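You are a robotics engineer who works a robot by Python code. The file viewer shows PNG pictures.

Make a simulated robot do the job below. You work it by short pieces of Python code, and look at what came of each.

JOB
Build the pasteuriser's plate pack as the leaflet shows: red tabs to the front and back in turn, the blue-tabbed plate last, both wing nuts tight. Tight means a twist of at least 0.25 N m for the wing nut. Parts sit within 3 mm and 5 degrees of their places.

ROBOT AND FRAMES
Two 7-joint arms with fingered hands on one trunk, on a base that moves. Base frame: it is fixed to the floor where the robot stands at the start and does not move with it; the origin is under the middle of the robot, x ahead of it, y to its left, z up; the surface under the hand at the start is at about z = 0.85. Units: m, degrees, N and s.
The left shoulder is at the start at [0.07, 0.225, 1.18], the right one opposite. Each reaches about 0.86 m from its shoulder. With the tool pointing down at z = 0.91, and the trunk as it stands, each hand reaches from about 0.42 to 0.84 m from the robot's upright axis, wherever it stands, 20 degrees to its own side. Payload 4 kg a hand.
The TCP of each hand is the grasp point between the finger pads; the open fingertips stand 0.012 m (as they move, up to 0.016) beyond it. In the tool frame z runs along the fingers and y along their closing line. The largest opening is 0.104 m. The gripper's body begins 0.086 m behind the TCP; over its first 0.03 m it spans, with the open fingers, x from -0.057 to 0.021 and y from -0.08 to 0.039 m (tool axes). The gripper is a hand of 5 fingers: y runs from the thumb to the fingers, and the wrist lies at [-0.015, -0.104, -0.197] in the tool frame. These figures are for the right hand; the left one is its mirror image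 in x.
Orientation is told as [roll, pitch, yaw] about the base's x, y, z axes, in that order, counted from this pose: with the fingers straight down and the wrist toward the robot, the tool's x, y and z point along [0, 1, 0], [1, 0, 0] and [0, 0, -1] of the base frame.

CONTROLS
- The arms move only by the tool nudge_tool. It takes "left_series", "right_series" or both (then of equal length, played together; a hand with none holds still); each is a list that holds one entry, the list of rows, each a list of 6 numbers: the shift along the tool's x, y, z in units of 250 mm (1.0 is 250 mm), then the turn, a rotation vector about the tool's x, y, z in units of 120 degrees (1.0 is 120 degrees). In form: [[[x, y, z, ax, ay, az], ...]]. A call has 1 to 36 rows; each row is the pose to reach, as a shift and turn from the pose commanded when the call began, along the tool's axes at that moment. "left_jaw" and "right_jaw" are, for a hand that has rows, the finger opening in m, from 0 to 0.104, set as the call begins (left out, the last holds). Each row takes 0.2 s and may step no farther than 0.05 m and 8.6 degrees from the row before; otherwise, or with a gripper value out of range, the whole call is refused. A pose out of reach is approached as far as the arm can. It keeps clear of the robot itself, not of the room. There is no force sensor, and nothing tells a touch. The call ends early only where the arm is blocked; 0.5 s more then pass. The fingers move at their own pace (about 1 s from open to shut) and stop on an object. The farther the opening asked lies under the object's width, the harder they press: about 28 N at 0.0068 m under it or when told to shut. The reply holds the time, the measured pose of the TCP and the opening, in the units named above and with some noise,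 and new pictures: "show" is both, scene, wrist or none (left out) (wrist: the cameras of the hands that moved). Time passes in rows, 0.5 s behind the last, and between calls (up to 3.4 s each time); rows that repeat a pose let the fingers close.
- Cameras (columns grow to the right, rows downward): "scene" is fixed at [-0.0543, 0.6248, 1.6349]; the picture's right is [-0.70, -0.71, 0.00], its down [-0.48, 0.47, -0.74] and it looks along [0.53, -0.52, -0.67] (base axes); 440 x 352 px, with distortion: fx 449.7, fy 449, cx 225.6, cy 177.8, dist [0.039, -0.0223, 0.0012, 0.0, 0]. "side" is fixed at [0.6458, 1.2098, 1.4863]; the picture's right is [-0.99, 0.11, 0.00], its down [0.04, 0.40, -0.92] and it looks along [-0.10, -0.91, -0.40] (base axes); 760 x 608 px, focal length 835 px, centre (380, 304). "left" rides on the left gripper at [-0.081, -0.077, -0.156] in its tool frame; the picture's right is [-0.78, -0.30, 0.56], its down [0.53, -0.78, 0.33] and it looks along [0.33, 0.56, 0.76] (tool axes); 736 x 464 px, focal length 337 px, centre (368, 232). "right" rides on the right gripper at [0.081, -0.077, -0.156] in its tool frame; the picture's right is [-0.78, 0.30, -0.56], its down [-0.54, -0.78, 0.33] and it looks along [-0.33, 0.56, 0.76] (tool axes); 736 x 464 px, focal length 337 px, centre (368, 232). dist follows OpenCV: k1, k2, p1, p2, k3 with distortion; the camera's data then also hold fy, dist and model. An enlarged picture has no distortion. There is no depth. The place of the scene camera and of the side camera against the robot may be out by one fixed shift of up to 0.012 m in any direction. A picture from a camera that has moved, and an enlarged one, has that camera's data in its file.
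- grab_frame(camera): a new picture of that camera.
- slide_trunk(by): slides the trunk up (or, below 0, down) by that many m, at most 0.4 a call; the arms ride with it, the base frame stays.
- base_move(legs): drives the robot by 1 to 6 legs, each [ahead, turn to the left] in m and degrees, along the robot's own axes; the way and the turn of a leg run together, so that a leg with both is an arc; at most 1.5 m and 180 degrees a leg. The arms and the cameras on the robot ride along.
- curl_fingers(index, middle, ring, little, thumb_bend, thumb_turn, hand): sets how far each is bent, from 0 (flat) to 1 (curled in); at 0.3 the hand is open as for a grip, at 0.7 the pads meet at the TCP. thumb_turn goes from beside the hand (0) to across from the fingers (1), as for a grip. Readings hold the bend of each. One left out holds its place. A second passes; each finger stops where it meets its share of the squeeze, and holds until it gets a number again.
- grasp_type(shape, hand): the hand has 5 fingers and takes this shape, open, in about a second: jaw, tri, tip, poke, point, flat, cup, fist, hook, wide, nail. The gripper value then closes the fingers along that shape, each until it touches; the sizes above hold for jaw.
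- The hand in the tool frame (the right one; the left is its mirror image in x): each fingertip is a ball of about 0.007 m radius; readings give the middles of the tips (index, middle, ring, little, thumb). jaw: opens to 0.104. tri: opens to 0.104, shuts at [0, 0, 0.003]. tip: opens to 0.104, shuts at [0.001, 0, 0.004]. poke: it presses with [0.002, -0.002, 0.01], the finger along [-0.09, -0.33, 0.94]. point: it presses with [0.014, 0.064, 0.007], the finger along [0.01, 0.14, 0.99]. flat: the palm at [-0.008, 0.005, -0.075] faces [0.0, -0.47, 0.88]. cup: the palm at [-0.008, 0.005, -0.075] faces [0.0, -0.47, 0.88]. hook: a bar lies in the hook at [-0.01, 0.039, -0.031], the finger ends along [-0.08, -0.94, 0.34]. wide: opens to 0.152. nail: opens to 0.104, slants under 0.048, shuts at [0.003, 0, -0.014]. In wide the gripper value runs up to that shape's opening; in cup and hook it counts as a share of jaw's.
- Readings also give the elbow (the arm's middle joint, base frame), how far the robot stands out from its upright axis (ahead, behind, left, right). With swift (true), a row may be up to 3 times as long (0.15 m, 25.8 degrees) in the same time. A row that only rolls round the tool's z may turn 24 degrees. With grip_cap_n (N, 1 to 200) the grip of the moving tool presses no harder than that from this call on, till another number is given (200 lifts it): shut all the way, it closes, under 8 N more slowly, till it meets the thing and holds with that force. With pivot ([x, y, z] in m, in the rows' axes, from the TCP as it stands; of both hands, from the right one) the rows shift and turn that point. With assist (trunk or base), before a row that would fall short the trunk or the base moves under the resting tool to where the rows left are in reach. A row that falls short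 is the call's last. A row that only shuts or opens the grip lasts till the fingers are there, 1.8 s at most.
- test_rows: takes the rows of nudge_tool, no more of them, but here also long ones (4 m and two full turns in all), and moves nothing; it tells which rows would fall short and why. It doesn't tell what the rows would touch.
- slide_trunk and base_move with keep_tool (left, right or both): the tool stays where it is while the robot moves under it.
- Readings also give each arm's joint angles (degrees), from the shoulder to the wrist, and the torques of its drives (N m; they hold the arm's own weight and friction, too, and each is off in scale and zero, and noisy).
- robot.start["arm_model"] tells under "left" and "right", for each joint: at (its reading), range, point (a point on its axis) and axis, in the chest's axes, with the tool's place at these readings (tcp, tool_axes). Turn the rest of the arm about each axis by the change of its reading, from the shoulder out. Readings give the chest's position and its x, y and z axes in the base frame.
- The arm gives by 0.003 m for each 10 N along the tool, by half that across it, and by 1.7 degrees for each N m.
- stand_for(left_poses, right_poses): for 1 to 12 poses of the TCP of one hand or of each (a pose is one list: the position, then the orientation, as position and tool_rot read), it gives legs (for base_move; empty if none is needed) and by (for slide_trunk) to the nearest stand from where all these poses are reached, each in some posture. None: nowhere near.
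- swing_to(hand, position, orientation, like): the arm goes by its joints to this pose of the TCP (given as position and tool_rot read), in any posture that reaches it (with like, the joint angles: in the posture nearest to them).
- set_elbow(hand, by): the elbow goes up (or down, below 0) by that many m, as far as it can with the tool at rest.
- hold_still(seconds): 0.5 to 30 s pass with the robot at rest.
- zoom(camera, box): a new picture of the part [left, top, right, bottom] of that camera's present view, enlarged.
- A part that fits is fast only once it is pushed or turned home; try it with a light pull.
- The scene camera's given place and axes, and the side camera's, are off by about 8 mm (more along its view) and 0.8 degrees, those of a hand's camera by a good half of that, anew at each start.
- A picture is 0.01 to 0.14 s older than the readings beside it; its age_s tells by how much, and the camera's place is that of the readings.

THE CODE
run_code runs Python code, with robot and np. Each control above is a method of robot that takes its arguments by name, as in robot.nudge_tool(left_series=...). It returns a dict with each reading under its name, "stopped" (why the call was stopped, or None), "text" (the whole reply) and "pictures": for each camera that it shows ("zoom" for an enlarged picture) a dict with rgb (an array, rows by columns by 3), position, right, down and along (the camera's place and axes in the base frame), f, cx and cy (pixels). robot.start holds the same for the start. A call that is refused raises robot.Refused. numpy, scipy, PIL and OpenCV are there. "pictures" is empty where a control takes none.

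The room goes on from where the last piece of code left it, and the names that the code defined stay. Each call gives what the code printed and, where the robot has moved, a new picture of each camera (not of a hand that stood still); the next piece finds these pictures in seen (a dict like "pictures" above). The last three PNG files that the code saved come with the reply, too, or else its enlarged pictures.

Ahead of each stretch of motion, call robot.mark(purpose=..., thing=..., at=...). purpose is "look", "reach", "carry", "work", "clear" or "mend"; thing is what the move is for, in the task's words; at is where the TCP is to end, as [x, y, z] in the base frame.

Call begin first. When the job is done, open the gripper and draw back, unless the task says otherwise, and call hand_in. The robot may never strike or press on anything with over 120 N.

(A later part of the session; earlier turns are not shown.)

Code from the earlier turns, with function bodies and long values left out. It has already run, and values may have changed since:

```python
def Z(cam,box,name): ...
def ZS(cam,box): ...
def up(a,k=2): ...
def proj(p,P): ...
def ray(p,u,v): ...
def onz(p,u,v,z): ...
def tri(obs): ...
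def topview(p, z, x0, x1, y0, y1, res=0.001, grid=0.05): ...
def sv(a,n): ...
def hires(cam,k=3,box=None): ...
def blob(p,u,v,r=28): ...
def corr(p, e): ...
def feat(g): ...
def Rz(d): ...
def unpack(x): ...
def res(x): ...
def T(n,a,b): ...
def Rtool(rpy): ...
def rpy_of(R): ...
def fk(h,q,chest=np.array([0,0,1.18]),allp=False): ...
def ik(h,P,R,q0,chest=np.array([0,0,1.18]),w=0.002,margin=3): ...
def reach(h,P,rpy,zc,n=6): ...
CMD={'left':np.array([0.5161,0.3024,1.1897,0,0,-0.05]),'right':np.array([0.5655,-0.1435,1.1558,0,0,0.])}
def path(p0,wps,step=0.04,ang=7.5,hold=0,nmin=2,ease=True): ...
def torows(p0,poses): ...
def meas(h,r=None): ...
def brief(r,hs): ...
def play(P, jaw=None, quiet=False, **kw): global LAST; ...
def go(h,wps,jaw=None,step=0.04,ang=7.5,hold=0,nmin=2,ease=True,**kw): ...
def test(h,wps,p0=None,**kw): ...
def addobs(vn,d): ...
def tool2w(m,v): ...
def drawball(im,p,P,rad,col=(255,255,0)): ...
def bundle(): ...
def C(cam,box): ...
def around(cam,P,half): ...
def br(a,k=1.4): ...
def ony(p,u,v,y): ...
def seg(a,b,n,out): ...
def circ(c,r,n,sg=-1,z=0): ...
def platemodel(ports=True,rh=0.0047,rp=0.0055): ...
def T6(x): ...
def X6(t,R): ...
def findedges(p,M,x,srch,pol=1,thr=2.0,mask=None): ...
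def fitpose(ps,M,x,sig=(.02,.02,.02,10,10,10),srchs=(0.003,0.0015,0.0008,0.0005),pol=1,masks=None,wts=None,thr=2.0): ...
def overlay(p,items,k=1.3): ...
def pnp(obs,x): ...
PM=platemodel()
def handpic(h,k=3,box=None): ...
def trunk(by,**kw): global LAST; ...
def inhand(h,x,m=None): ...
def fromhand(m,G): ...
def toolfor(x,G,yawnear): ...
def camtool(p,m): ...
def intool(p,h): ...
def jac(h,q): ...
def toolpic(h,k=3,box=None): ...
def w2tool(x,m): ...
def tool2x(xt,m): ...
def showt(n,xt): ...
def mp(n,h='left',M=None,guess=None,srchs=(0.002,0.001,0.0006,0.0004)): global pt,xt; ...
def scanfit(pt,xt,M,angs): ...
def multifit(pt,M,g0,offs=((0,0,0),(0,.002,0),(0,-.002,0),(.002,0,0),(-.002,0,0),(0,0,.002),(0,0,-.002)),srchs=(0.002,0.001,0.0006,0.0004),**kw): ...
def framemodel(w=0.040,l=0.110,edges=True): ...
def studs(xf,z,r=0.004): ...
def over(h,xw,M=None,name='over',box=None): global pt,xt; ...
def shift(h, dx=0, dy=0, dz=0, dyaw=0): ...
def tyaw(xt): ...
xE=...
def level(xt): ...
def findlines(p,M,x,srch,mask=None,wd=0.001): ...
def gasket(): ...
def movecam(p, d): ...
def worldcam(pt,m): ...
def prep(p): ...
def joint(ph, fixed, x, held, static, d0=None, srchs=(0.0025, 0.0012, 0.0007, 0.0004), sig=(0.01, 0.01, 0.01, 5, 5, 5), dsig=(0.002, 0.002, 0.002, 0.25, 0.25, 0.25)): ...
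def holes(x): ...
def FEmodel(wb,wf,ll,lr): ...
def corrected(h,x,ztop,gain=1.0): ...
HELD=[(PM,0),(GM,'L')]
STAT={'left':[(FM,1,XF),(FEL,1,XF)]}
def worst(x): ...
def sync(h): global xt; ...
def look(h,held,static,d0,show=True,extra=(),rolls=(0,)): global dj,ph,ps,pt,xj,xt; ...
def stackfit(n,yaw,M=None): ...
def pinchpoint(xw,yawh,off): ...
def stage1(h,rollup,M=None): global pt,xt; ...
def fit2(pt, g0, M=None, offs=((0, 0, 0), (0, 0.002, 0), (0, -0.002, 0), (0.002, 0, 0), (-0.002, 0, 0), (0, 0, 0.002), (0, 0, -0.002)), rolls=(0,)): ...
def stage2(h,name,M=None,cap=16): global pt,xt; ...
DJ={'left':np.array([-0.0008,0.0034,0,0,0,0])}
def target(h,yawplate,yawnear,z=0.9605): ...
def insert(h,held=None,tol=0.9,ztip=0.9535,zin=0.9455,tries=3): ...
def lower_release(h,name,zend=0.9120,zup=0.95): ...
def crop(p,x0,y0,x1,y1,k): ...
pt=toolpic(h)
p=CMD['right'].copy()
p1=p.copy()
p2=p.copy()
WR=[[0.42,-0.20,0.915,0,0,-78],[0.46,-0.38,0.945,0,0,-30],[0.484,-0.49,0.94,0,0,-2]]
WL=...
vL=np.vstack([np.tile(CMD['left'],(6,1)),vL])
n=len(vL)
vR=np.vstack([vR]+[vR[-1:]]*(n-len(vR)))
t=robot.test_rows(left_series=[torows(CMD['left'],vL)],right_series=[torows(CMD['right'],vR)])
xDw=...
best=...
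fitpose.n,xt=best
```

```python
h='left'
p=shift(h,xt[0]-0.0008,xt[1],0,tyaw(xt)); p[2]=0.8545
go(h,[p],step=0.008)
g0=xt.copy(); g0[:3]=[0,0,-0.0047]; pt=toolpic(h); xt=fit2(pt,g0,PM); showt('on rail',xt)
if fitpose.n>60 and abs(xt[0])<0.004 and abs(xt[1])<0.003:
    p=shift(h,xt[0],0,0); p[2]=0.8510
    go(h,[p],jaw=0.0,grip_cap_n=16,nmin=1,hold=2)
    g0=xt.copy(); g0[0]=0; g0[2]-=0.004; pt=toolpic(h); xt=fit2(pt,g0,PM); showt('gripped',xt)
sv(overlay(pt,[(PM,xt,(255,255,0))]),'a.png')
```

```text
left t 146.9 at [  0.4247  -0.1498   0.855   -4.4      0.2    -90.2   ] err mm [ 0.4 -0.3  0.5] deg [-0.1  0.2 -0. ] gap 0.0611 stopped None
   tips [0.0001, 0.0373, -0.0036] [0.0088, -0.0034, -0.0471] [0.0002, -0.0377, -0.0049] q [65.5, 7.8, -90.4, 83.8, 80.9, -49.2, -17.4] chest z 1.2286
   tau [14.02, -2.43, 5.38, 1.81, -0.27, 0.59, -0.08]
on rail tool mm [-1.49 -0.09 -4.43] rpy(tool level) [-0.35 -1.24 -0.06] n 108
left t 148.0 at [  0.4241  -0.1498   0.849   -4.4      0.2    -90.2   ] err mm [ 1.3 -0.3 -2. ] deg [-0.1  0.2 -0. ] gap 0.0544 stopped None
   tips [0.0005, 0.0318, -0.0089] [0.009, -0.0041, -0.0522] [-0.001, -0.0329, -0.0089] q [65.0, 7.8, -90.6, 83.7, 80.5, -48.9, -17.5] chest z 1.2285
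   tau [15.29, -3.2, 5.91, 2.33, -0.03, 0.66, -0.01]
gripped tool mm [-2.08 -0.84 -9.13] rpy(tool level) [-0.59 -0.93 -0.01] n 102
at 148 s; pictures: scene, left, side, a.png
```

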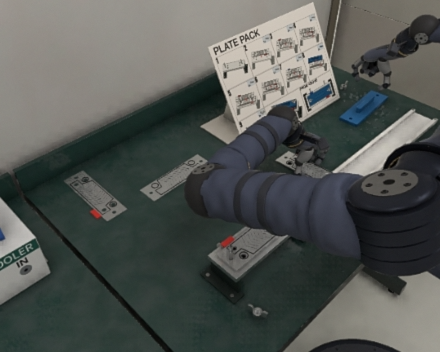

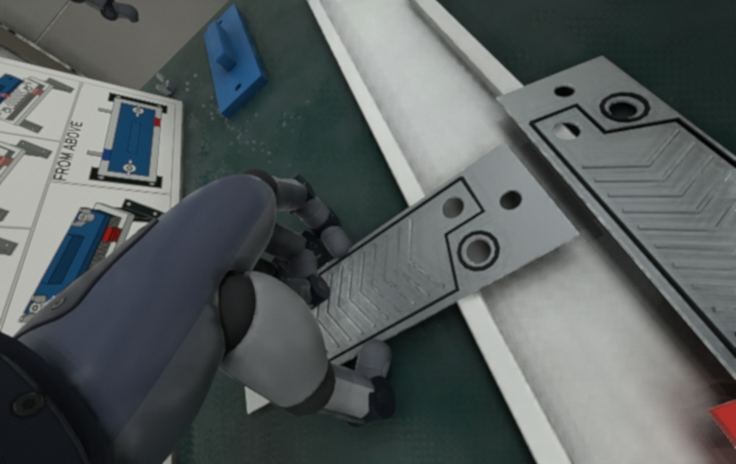

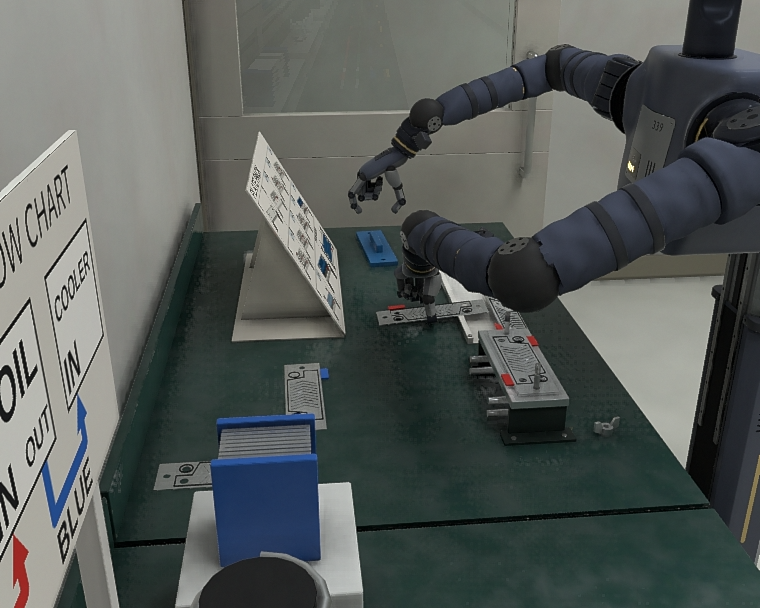

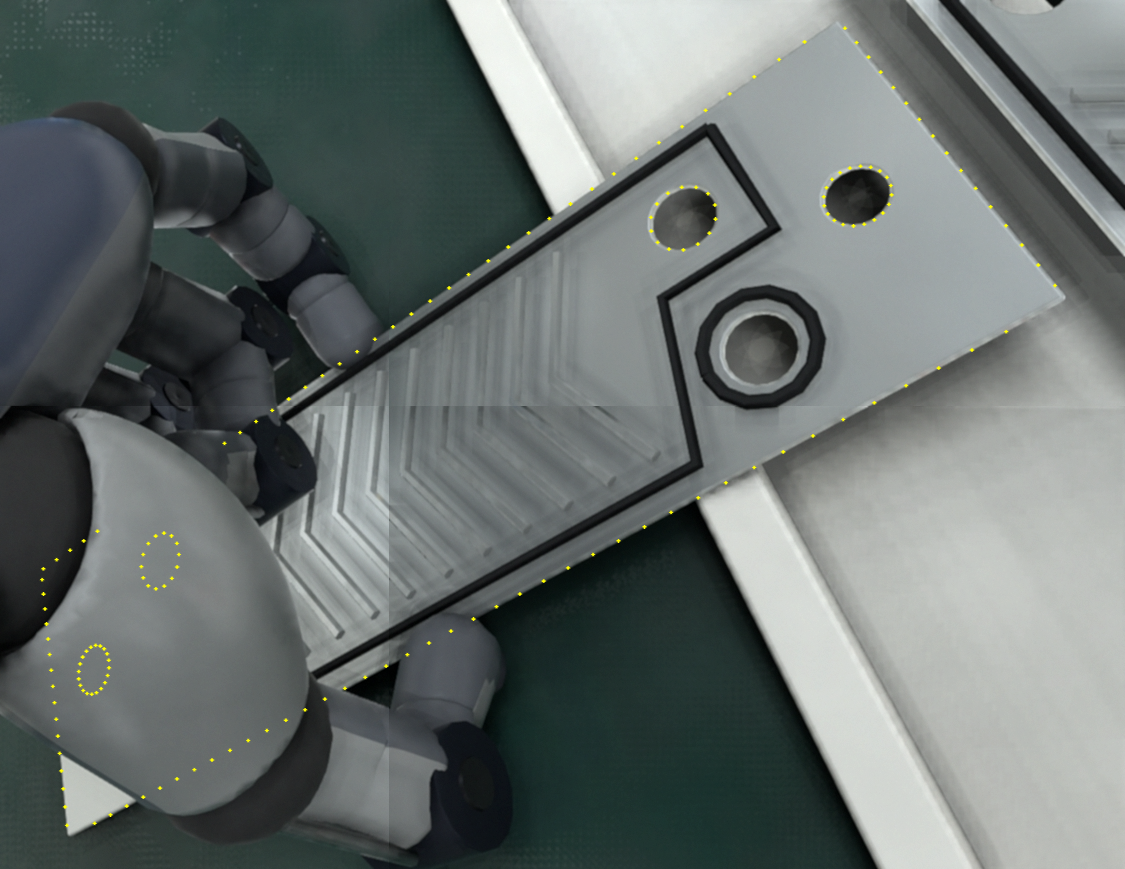

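```python
robot.mark(purpose='carry',thing='third red-tabbed plate',at=[0.336,0.145,0.915])
tg=target('left',180,-180); c=CMD['left'].copy()
WP=[[c[0]+0.001,c[1],0.875,-2.5,0,-90],[0.425,-0.125,0.92,-1,0,-97],[0.41,-0.04,0.965,0,0,-125],[0.36,0.09,0.968,tg[3],tg[4],-165],tg]
t=test('left',WP,step=0.028,ang=6.5)
if 'short' not in t['text']:
    go('left',WP,step=0.028,ang=6.5)
    look('left',HELD,STAT['left'],DJ['left'],rolls=(0,-2,2))
```

```text
target [   0.3369    0.1417    0.9514    0.5948    0.9273 -180.0779]
18 every row is in reach
left fingertips at the last pose, as now bent (base frame): [[0.305, 0.142, 0.959], [0.34, 0.133, 1.002], [0.343, 0.117, 1.011], [0.344, 0.106, 1.016], [0.37, 0.142, 0.96]]
left t 152.1 at [   0.3381    0.1412    0.9503    0.8       0.8    -180.    ] err mm [ 1.2 -0.5 -1.1] deg [ 0.2 -0.1  0.1] gap 0.0545 stopped None
   tips [0.0005, 0.0318, -0.0089] [0.0095, -0.0031, -0.0583] [-0.001, -0.0329, -0.0089] q [72.5, 39.4, -83.7, 112.5, 110.8, -100.2, -104.5] chest z 1.2298
   tau [12.78, -1.0, 5.51, 0.73, 0.44, -0.3, -0.01]
pose [  0.3361   0.1473   0.9591   1.3045   0.4491 179.9374] cam [-0.0019  0.004   0.0007 -0.0005 -0.1716 -0.1091] [59, 46, 82, 61, 44] 
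 holes [array([-0.14, -0.28,  6.2 ]), array([-0.07, -0.23, 10.09])]
 in hand tool mm [-2.03 -0.03 -8.05] rpy(tool level) [ 0.5  -0.52  0.05] n 292
at 152 s; pictures: scene, left, side, a.png, b.png
```

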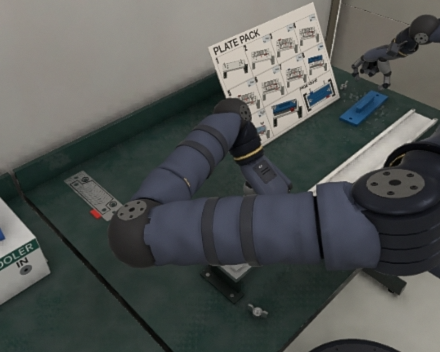

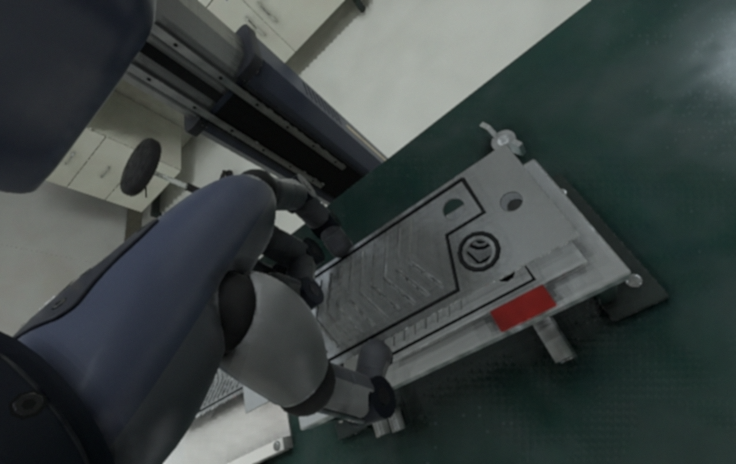

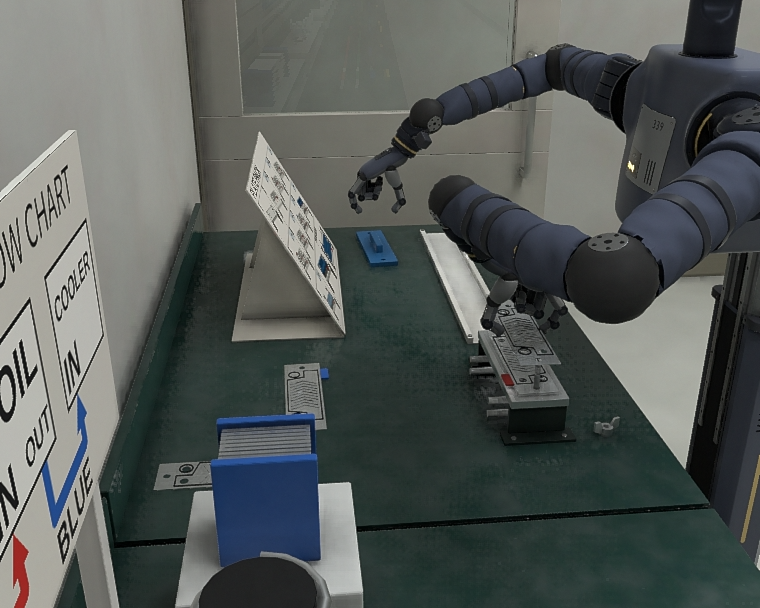

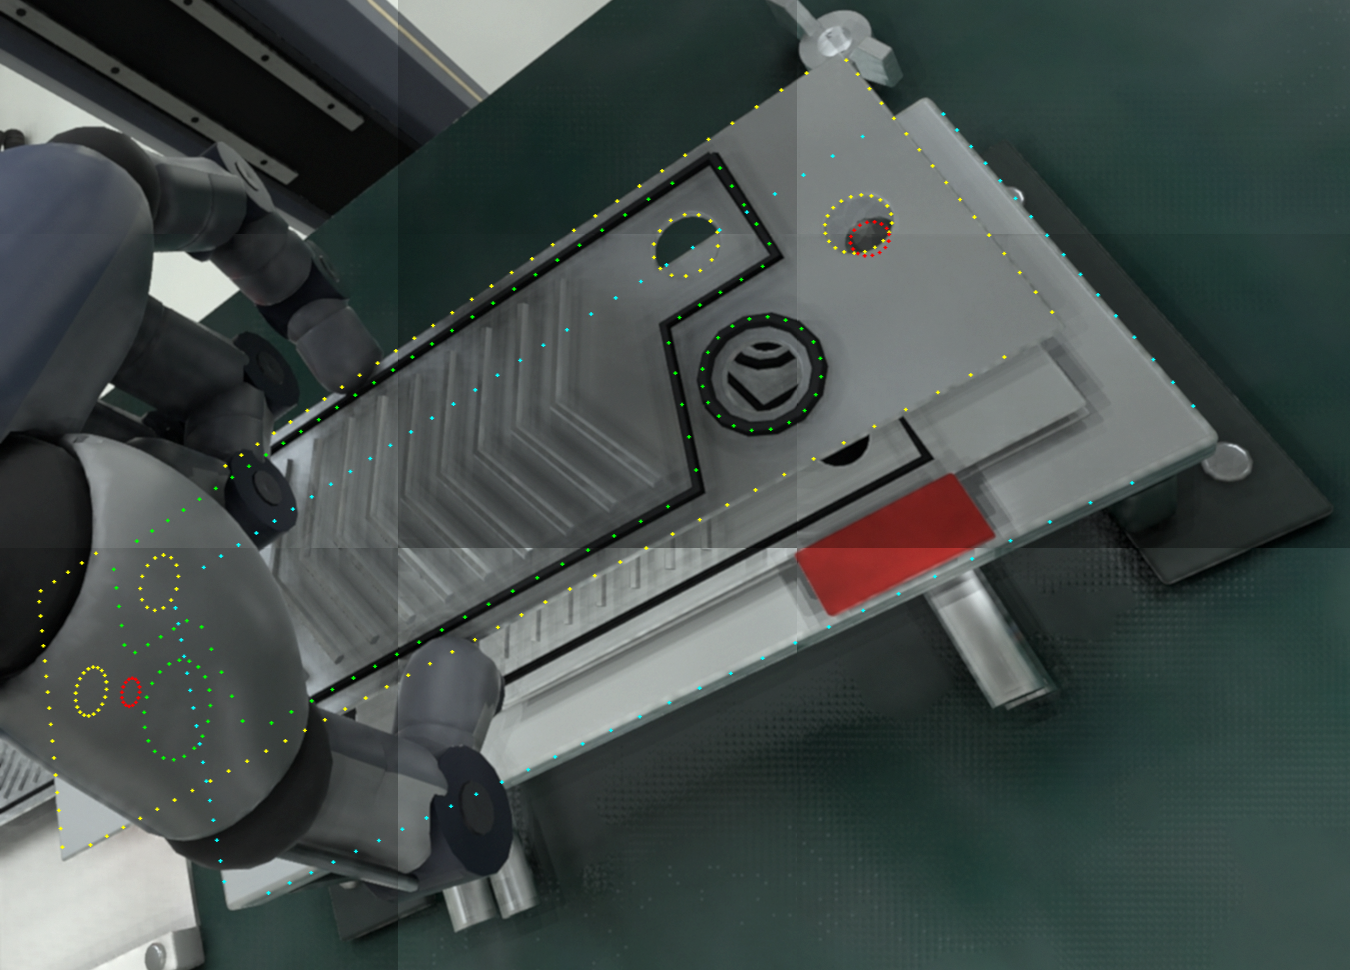

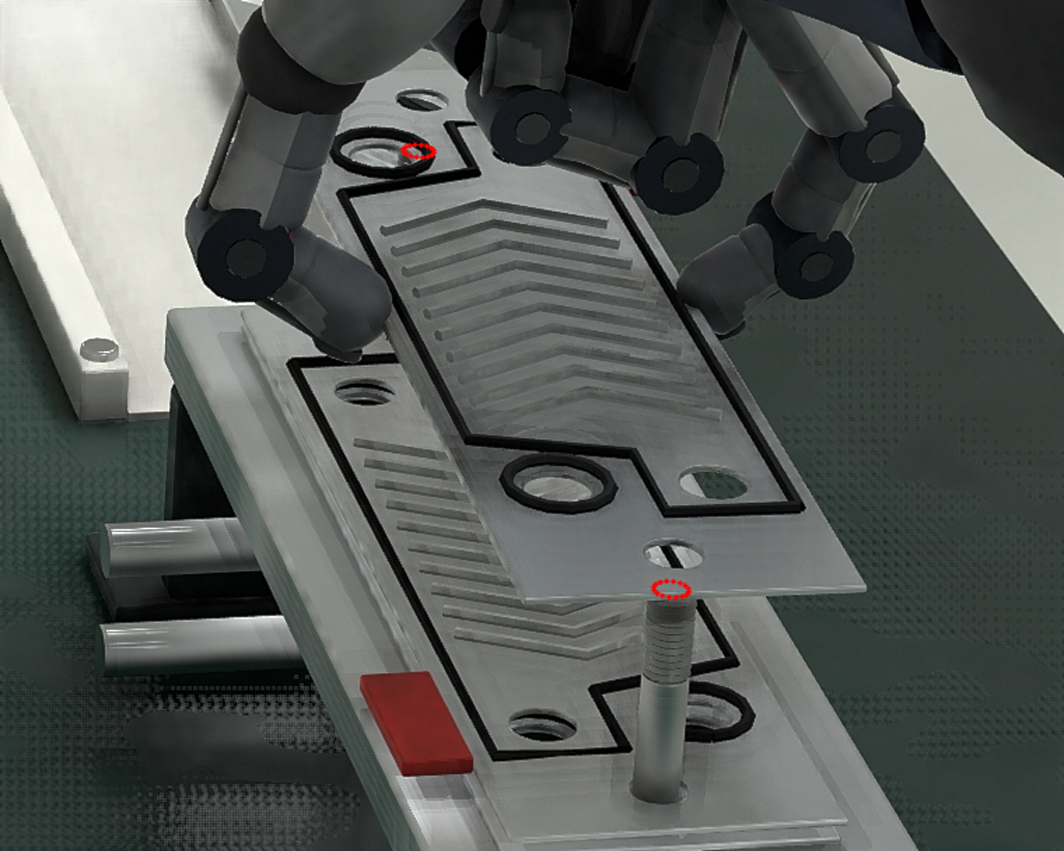

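```python
print(insert('left'))
```

```text
left t 153.0 at [   0.3361    0.1421    0.9466   -0.8       0.3    -180.    ] err mm [-0.8 -0.1  0.9] deg [-0.1 -0.2  0.1] gap 0.0545 stopped None
   tips [0.0005, 0.0318, -0.0089] [0.0095, -0.0031, -0.0583] [-0.001, -0.0329, -0.0089] q [72.2, 38.6, -84.5, 111.7, 110.2, -100.7, -103.9] chest z 1.2298
   tau [13.49, -0.98, 5.45, 0.72, 0.4, -0.26, -0.04]
pose [   0.3357    0.1482    0.9536   -0.0135    0.1561 -180.0261] cam [-0.0014  0.0043 -0.003   0.0353  1.0316 -0.1139] [59, 44, 87, 60, 34] 
 holes [array([-0.56,  0.65,  2.65]), array([-0.36,  0.65,  2.62])]
 in hand tool mm [ -2.03  -1.18 -10.37] rpy(tool level) [0.82 0.89 0.1 ] n 284
left t 154.4 at [  0.3386   0.142    0.9353  -0.6      0.3    180.1   ] err mm [ 1.2  0.5 -2.3] deg [ 0.1 -0.   0.3] gap 0.0545 stopped None
   tips [0.0005, 0.0318, -0.0089] [0.0095, -0.0031, -0.0583] [-0.001, -0.0329, -0.0089] q [71.3, 38.3, -84.9, 111.0, 109.1, -100.2, -104.7] chest z 1.2298
   tau [13.72, 0.06, 5.91, 0.9, 0.32, -0.39, -0.03]
pose [   0.3377    0.1479    0.9446    0.0311    3.3897 -180.148 ] cam [-0.0028  0.0043 -0.0034 -0.114  -0.8452 -0.2027] [48, 42, 36, 32, 39] 
 holes [array([ 1.61,  0.27, -6.39]), array([ 1.44,  0.27, -6.29])]
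 in hand tool mm [ -1.79  -1.99 -12.22] rpy(tool level) [ 0.52  2.24 -0.03] n 197
True
at 154 s; pictures: scene, left, side, a.png, b.png
```

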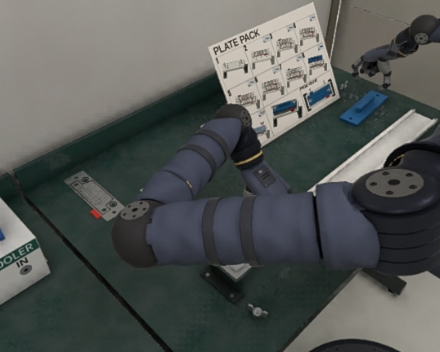

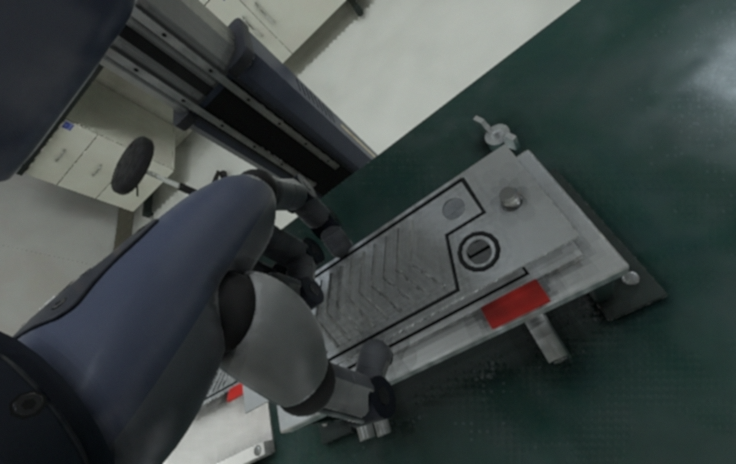

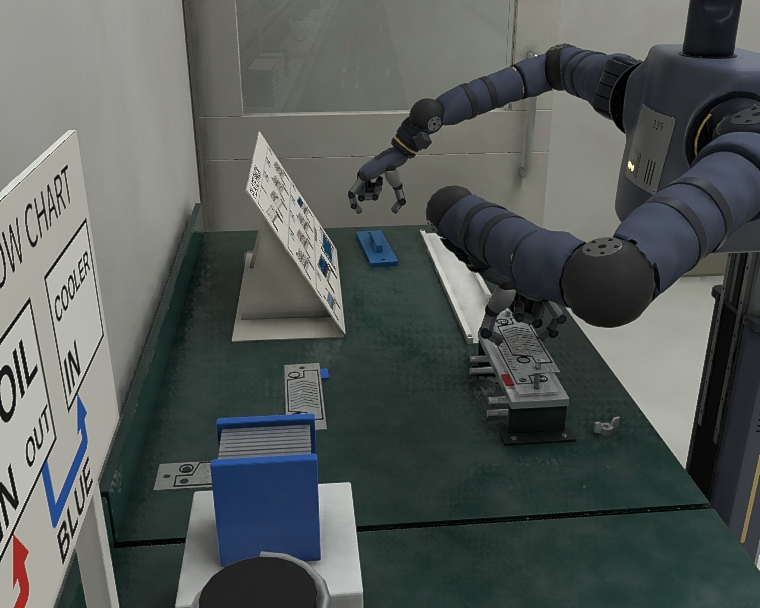

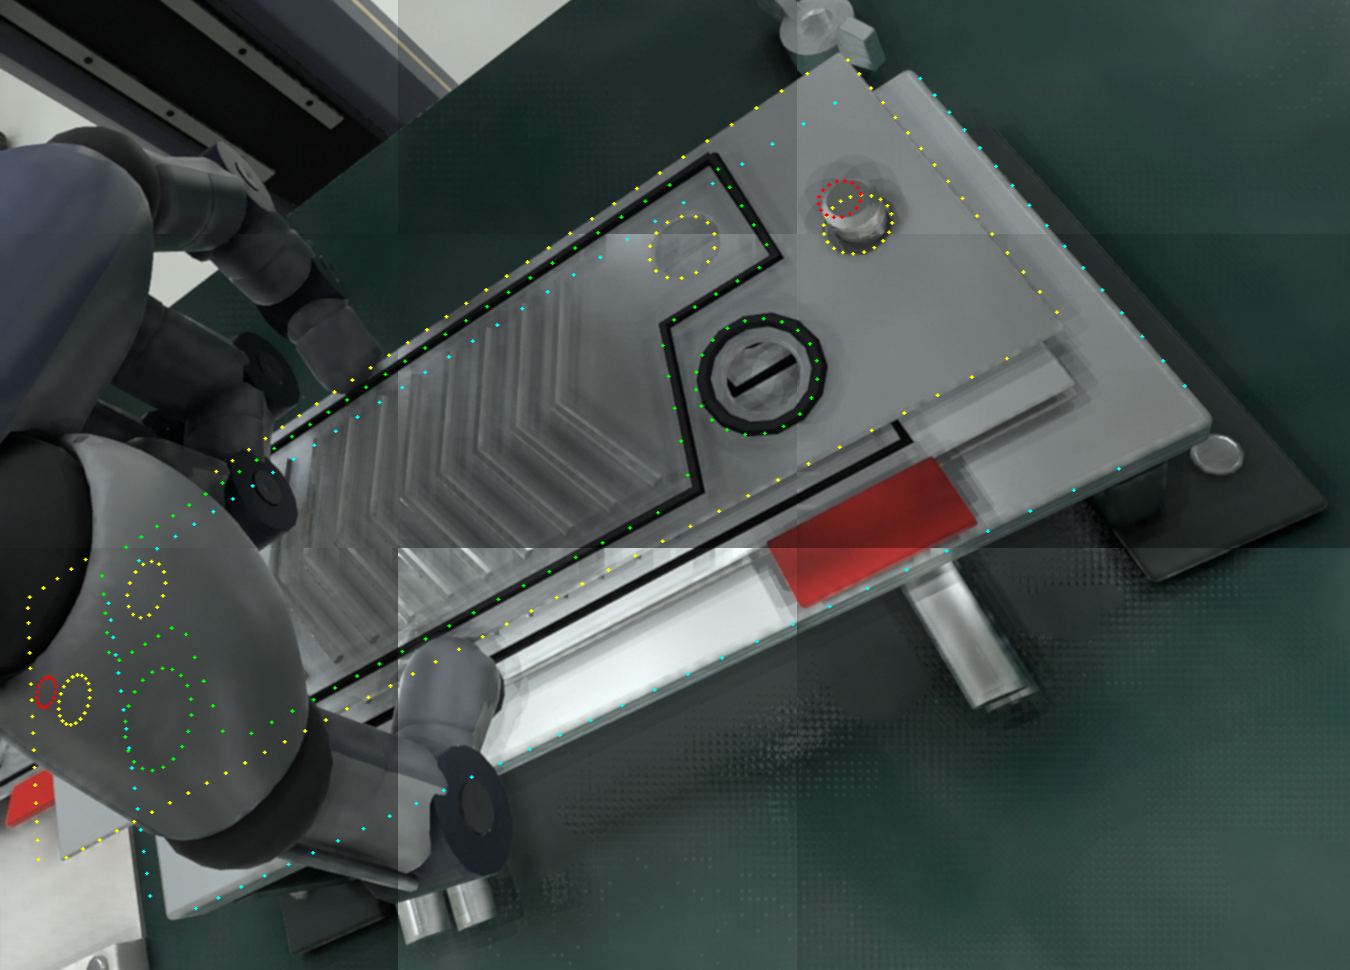

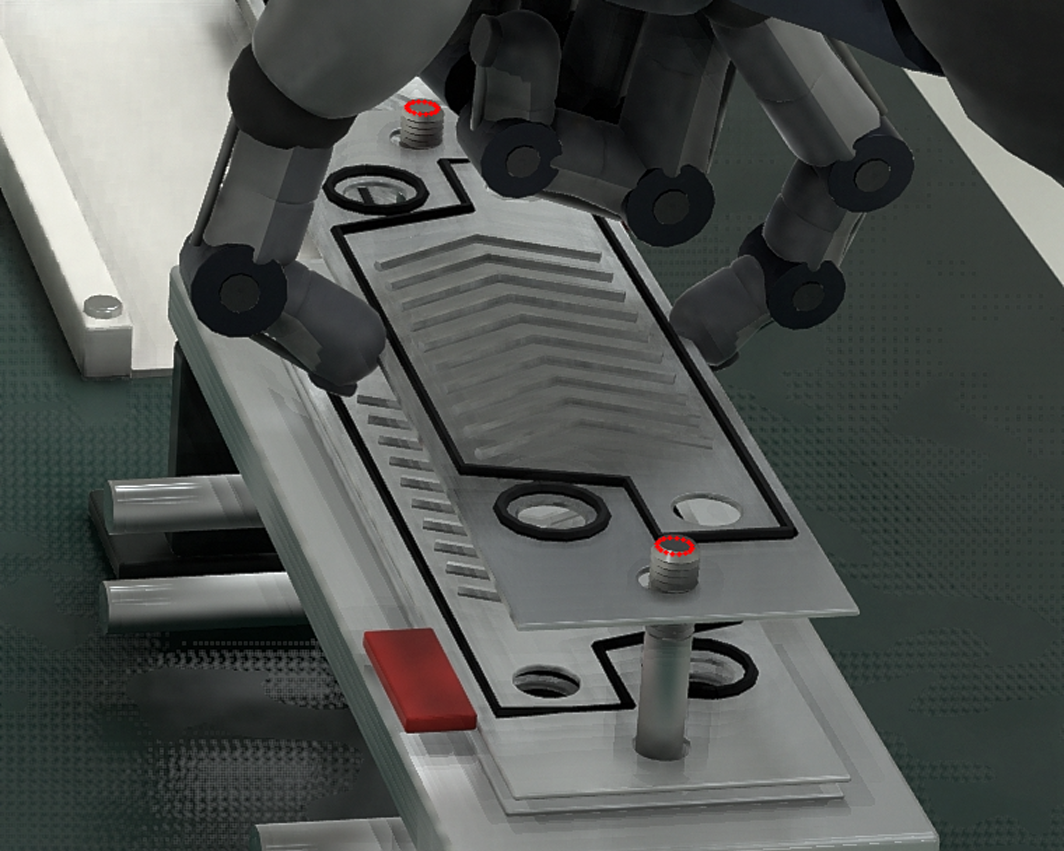

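```python
def lower2(h,name,dx=0,dy=0,zend=0.9120,zup=0.95):
    p=CMD[h].copy(); p[0]+=dx; p[1]+=dy; p[2]=zend; go(h,[p],step=0.006)
    robot.mark(purpose='clear',thing=name,at=[float(p[0]),float(p[1]),zup])
    p1=p.copy(); p1[2]+=0.004; p2=p.copy(); p2[2]=zup
    go(h,[p1,p2],jaw=0.064,step=0.008,grip_cap_n=200)
lower2('left','third red-tabbed plate',dx=-0.001)
ps=stackfit(2,180)
```

```text
left t 156.1 at [   0.3368    0.1411    0.9103   -0.6       0.4    -180.1   ] err mm [ 0.4 -0.4 -1.7] deg [0.1 0.1 0.1] gap 0.0545 stopped None
   tips [0.0005, 0.0318, -0.0089] [0.0095, -0.0031, -0.0583] [-0.001, -0.0329, -0.0089] q [68.8, 38.0, -86.2, 109.8, 105.9, -98.6, -106.2] chest z 1.2298
   tau [12.86, -0.71, 5.38, 1.19, 0.43, -0.21, -0.04]
left t 158.0 at [   0.3369    0.1438    0.9498   -0.6       0.5    -180.1   ] err mm [ 0.5  2.3 -0.2] deg [0.1 0.2 0.1] gap 0.0639 stopped None
   tips [-0.0002, 0.0382, -0.0015] [0.0091, -0.004, -0.0464] [-0.0002, -0.0402, -0.0035] q [71.8, 38.6, -83.4, 112.0, 110.3, -101.4, -103.4] chest z 1.2298
   tau [13.04, -0.47, 5.3, 1.08, 0.4, -0.26, 0.0]
at 158 s; pictures: scene, left, side, b.png
```

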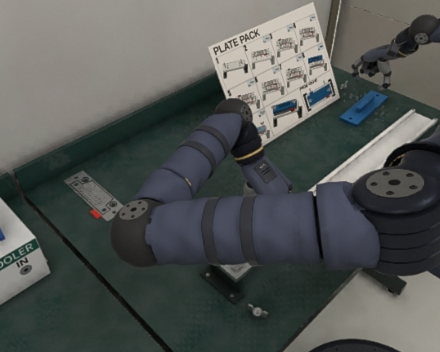

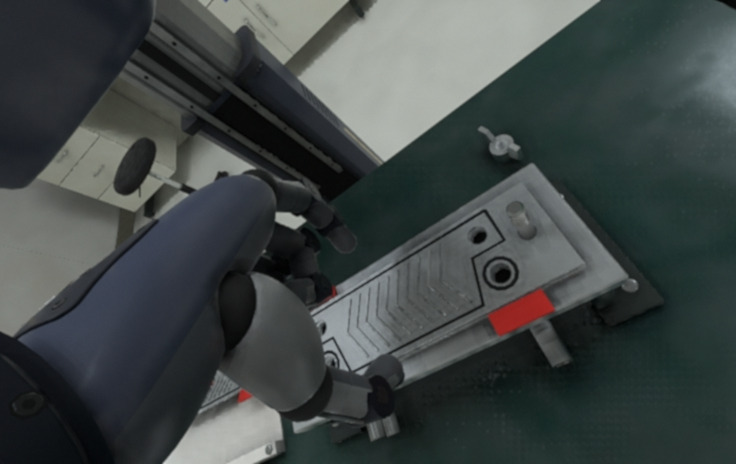

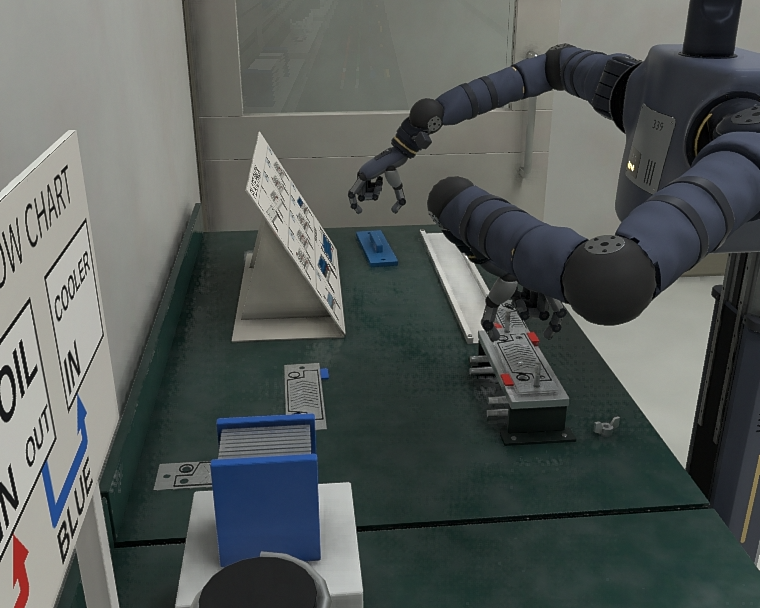

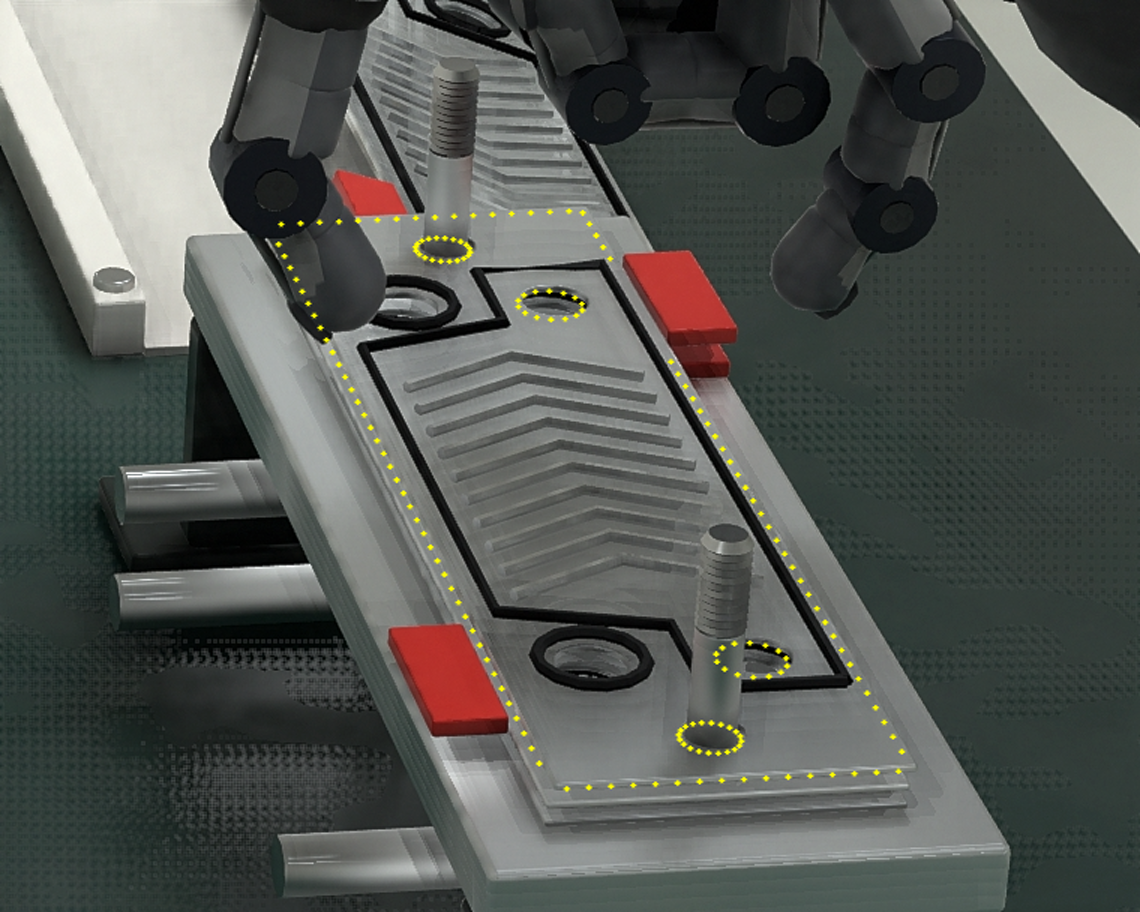

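```python
h='left'
tE,RE=T6(xE)
rp=[0,15.0,-181.5]; Rt=Rtool(rp)
P=tE-Rt@np.array([0,0,0.014]); print(P)
WP=[[0.333,0.06,0.962,0,3,-180.5],[0.300,-0.05,0.935,0,10,-181],[*(P-Rt@[0,0,0.015]),*rp],[*P,*rp]]
t=test(h,WP,step=0.035)
if 'short' not in t['text']:
    robot.mark(purpose='reach',thing='fourth red-tabbed plate',at=[0.287,-0.104,0.856])
    go(h,WP,jaw=0.054,step=0.035,grip_cap_n=200)
    pt=toolpic(h); best=None
    for dx in (-0.003,0,0.003):
      for dy in (-0.003,0,0.003):
        g=w2tool(xE+[dx,dy,0,0,0,0],meas(h)); y=fit2(pt,g,PM)
        if best is None or fitpose.n>best[0]: best=(fitpose.n,y)
    fitpose.n,xt=best; showt('over',xt); print(tool2x(xt,meas(h)))
    sv(overlay(pt,[(PM,xt,(255,255,0))]),'a.png')
```

```text
[ 0.2823 -0.1035  0.8734]
11 every row is in reach
left fingertips at the last pose, as now bent (base frame): [[0.245, -0.103, 0.864], [0.274, -0.112, 0.919], [0.273, -0.128, 0.928], [0.273, -0.14, 0.934], [0.32, -0.104, 0.885]]
left t 160.6 at [  0.2818  -0.1054   0.8726   0.1     14.8    178.6   ] err mm [-0.5 -1.9 -0.8] deg [ 0.1 -0.2  0.1] gap 0.0539 stopped None
   tips [-0.0003, 0.0339, -0.0091] [0.0091, -0.004, -0.0464] [-0.0006, -0.035, -0.0096] q [66.3, -3.1, -93.8, 96.6, 88.2, -87.0, -81.5] chest z 1.2295
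   tau [12.34, -4.02, 5.71, 2.48, 0.21, 0.1, -0.01]
over tool mm [ 1.42 -1.95 14.03] rpy(tool level) [  0.5   -1.92 179.96] n 102
[  0.2872  -0.107    0.8595   0.4039 -16.7152  -1.4333]
at 161 s; pictures: scene, left, side, a.png
```

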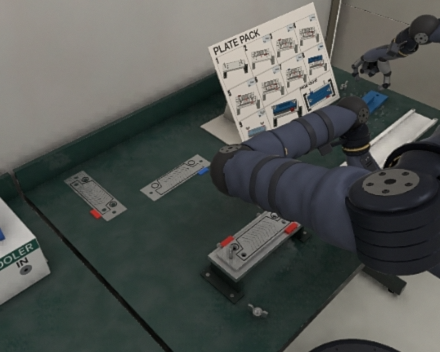

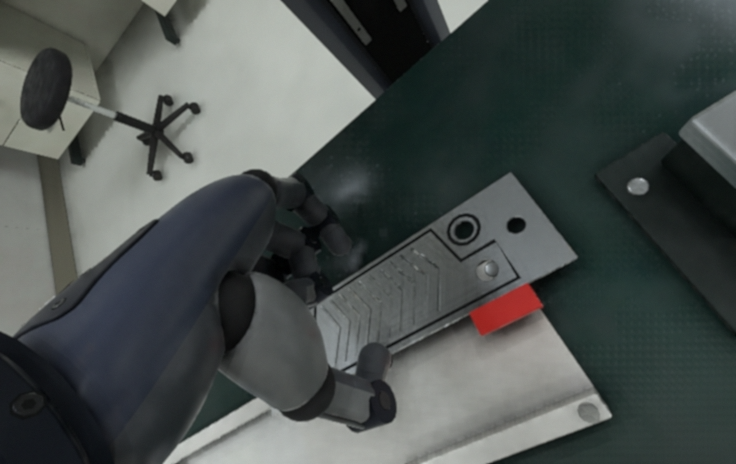

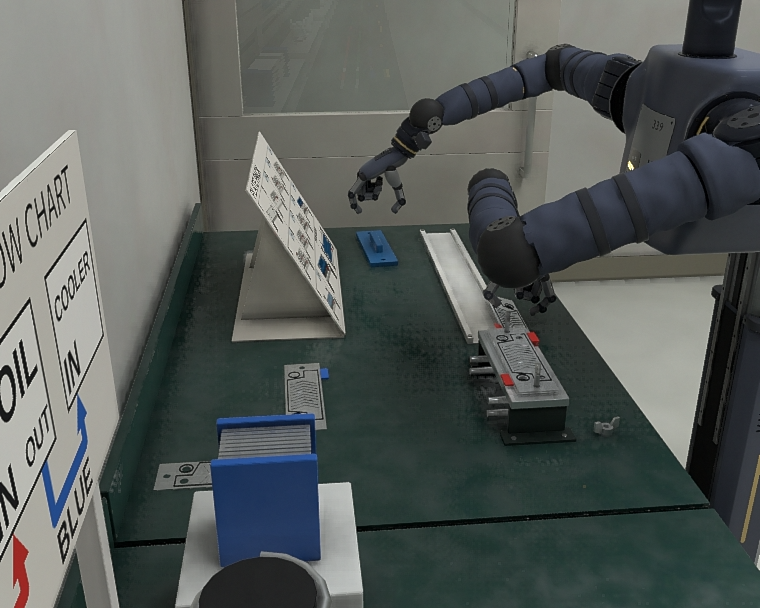

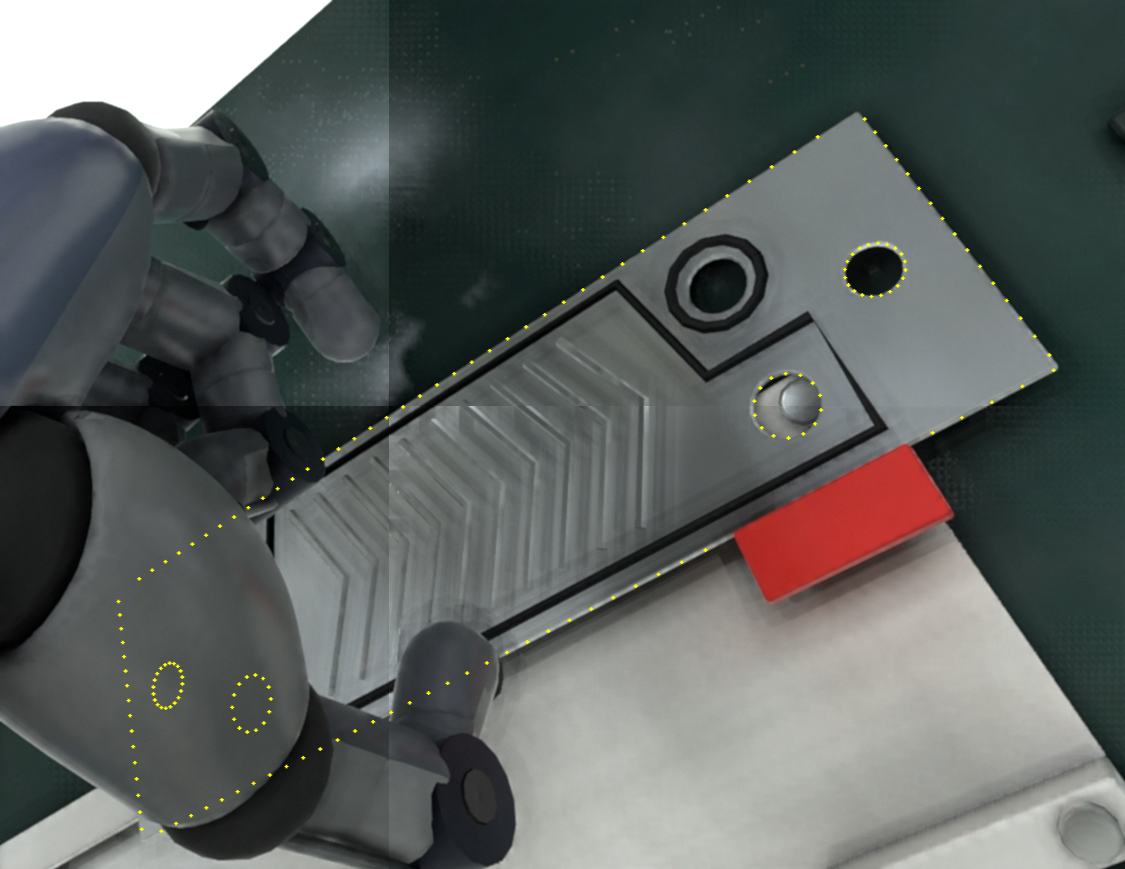

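```python
pg=shift(h,xt[0],xt[1]+0.0002,xt[2]+0.0054,tyaw(xt)); pg[2]-=0.0015
p=pg.copy(); p[2]+=0.002
r=go(h,[p],step=0.008)
g0=xt.copy(); g0[:3]=[0,0.0005,-0.0025]; pt=toolpic(h); xt=fit2(pt,g0,PM); showt('pressed',xt)
sv(overlay(pt,[(PM,xt,(255,255,0))]),'a.png')
ps=around('side',[0.286,-0.104,0.86],0.05); sv(up(ps['rgb'],1.3),'b.png')
```

```text
left t 161.9 at [  0.2881  -0.1052   0.8556   0.      14.6    178.5   ] err mm [-0.9 -0.1 -0. ] deg [ 0.  -0.4  0. ] gap 0.0534 stopped None
   tips [-0.0003, 0.0333, -0.0095] [0.0091, -0.004, -0.0464] [-0.0006, -0.035, -0.0096] q [62.6, -2.8, -92.6, 94.0, 84.9, -88.5, -84.2] chest z 1.2305
   tau [11.47, -3.75, 4.97, 1.28, -0.34, 0.01, -0.07]
pressed tool mm [ 1.4   1.51 -3.87] rpy(tool level) [   0.3    -1.97 -178.67] n 99
at 162 s; pictures: scene, left, side, a.png, b.png
```

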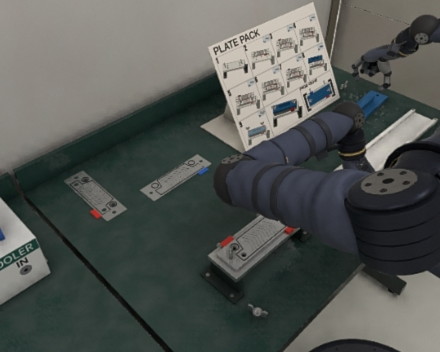

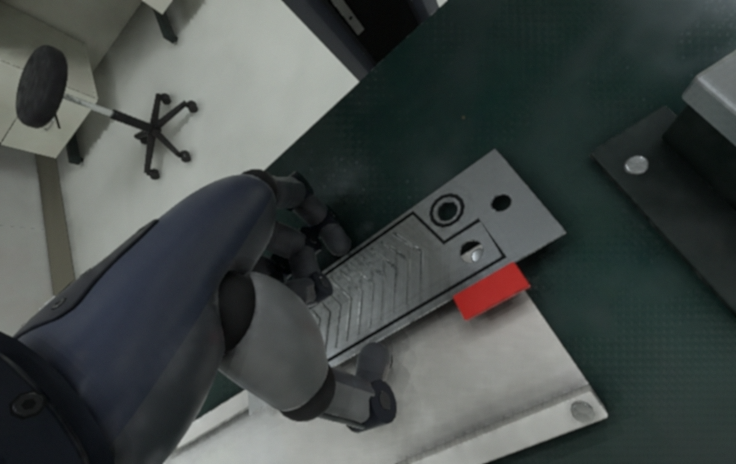

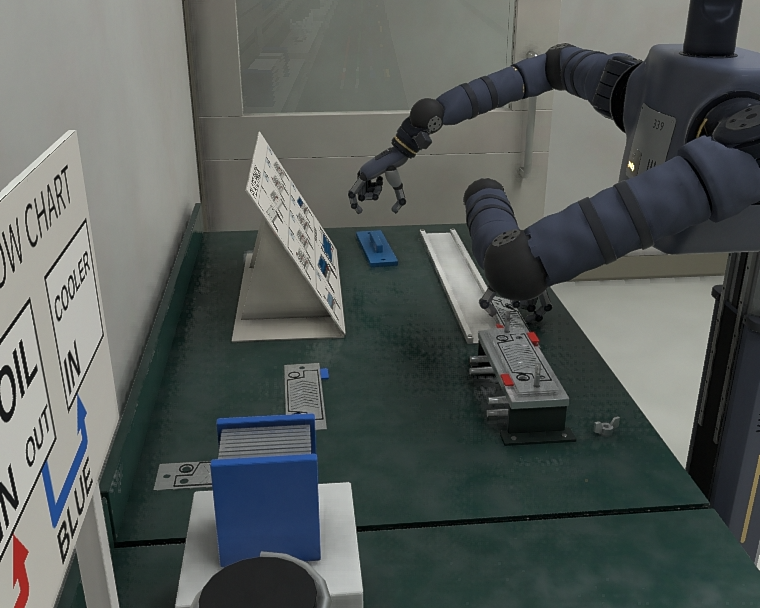

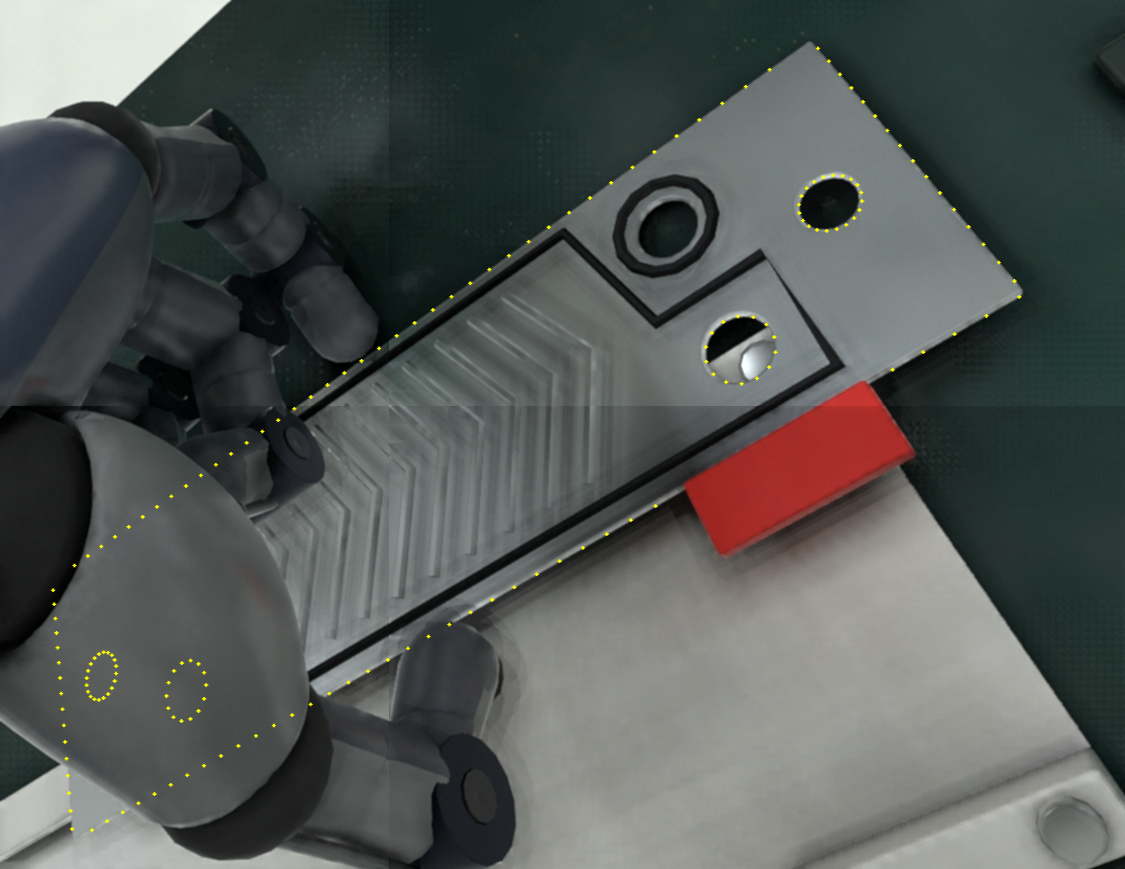

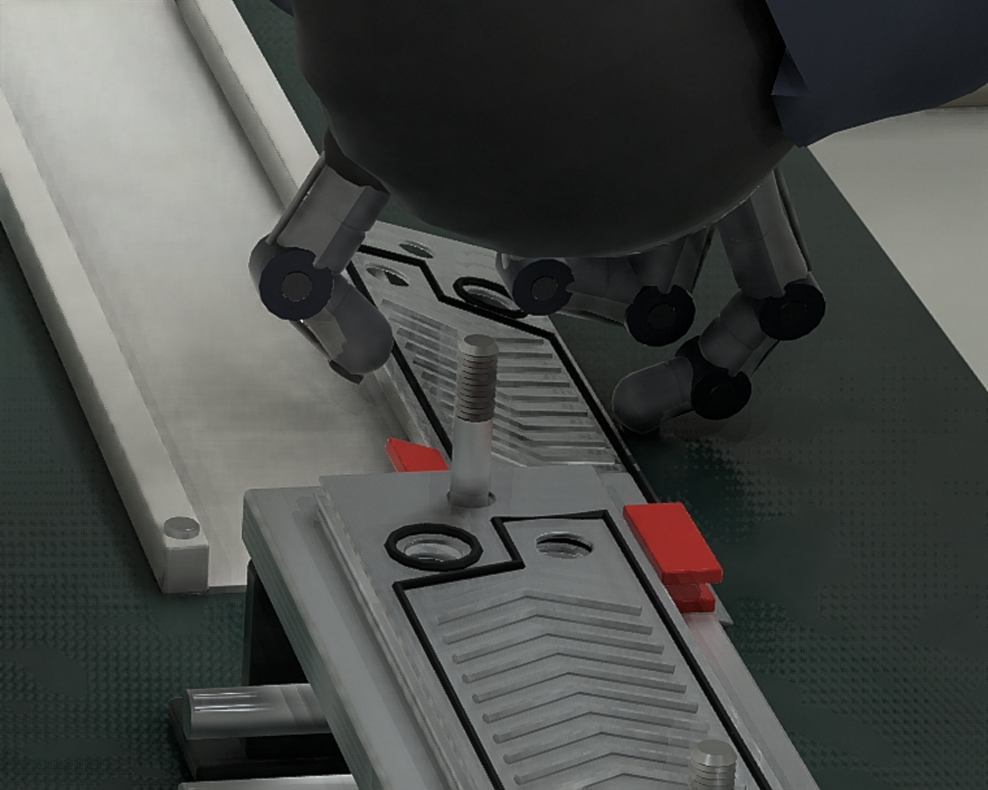

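```python
p=CMD[h].copy(); p[2]-=0.003; p[0]-=0.0005
r=go(h,[p],jaw=0.0,grip_cap_n=5,nmin=1,hold=2)
g0=xt.copy(); g0[1]=0; g0[2]-=0.0015; pt=toolpic(h); xt=fit2(pt,g0,PM); showt('gripped',xt); print(tool2x(xt,meas(h)))
sv(overlay(pt,[(PM,xt,(255,255,0))]),'a.png')
ps=around('side',[0.286,-0.104,0.86],0.05); sv(up(ps['rgb'],1.3),'b.png')
```

```text
left t 162.9 at [  0.2875  -0.1037   0.853    0.1     14.7    178.6   ] err mm [-1.   1.4  0.4] deg [ 0.1 -0.3  0.1] gap 0.0502 stopped None
   tips [-0.0007, 0.0322, -0.0115] [0.0095, -0.0039, -0.0523] [0.0, -0.0324, -0.0122] q [62.3, -2.7, -92.9, 94.1, 84.5, -88.2, -84.2] chest z 1.2304
   tau [11.68, -3.76, 4.3, 1.38, -0.21, 0.0, -0.05]
gripped tool mm [ 1.43 -0.56 -6.52] rpy(tool level) [   0.28   -2.31 -178.68] n 101
[  0.2864  -0.1051   0.8595  -0.1716 -17.0024  -0.0134]
at 163 s; pictures: scene, left, side, a.png, b.png
```

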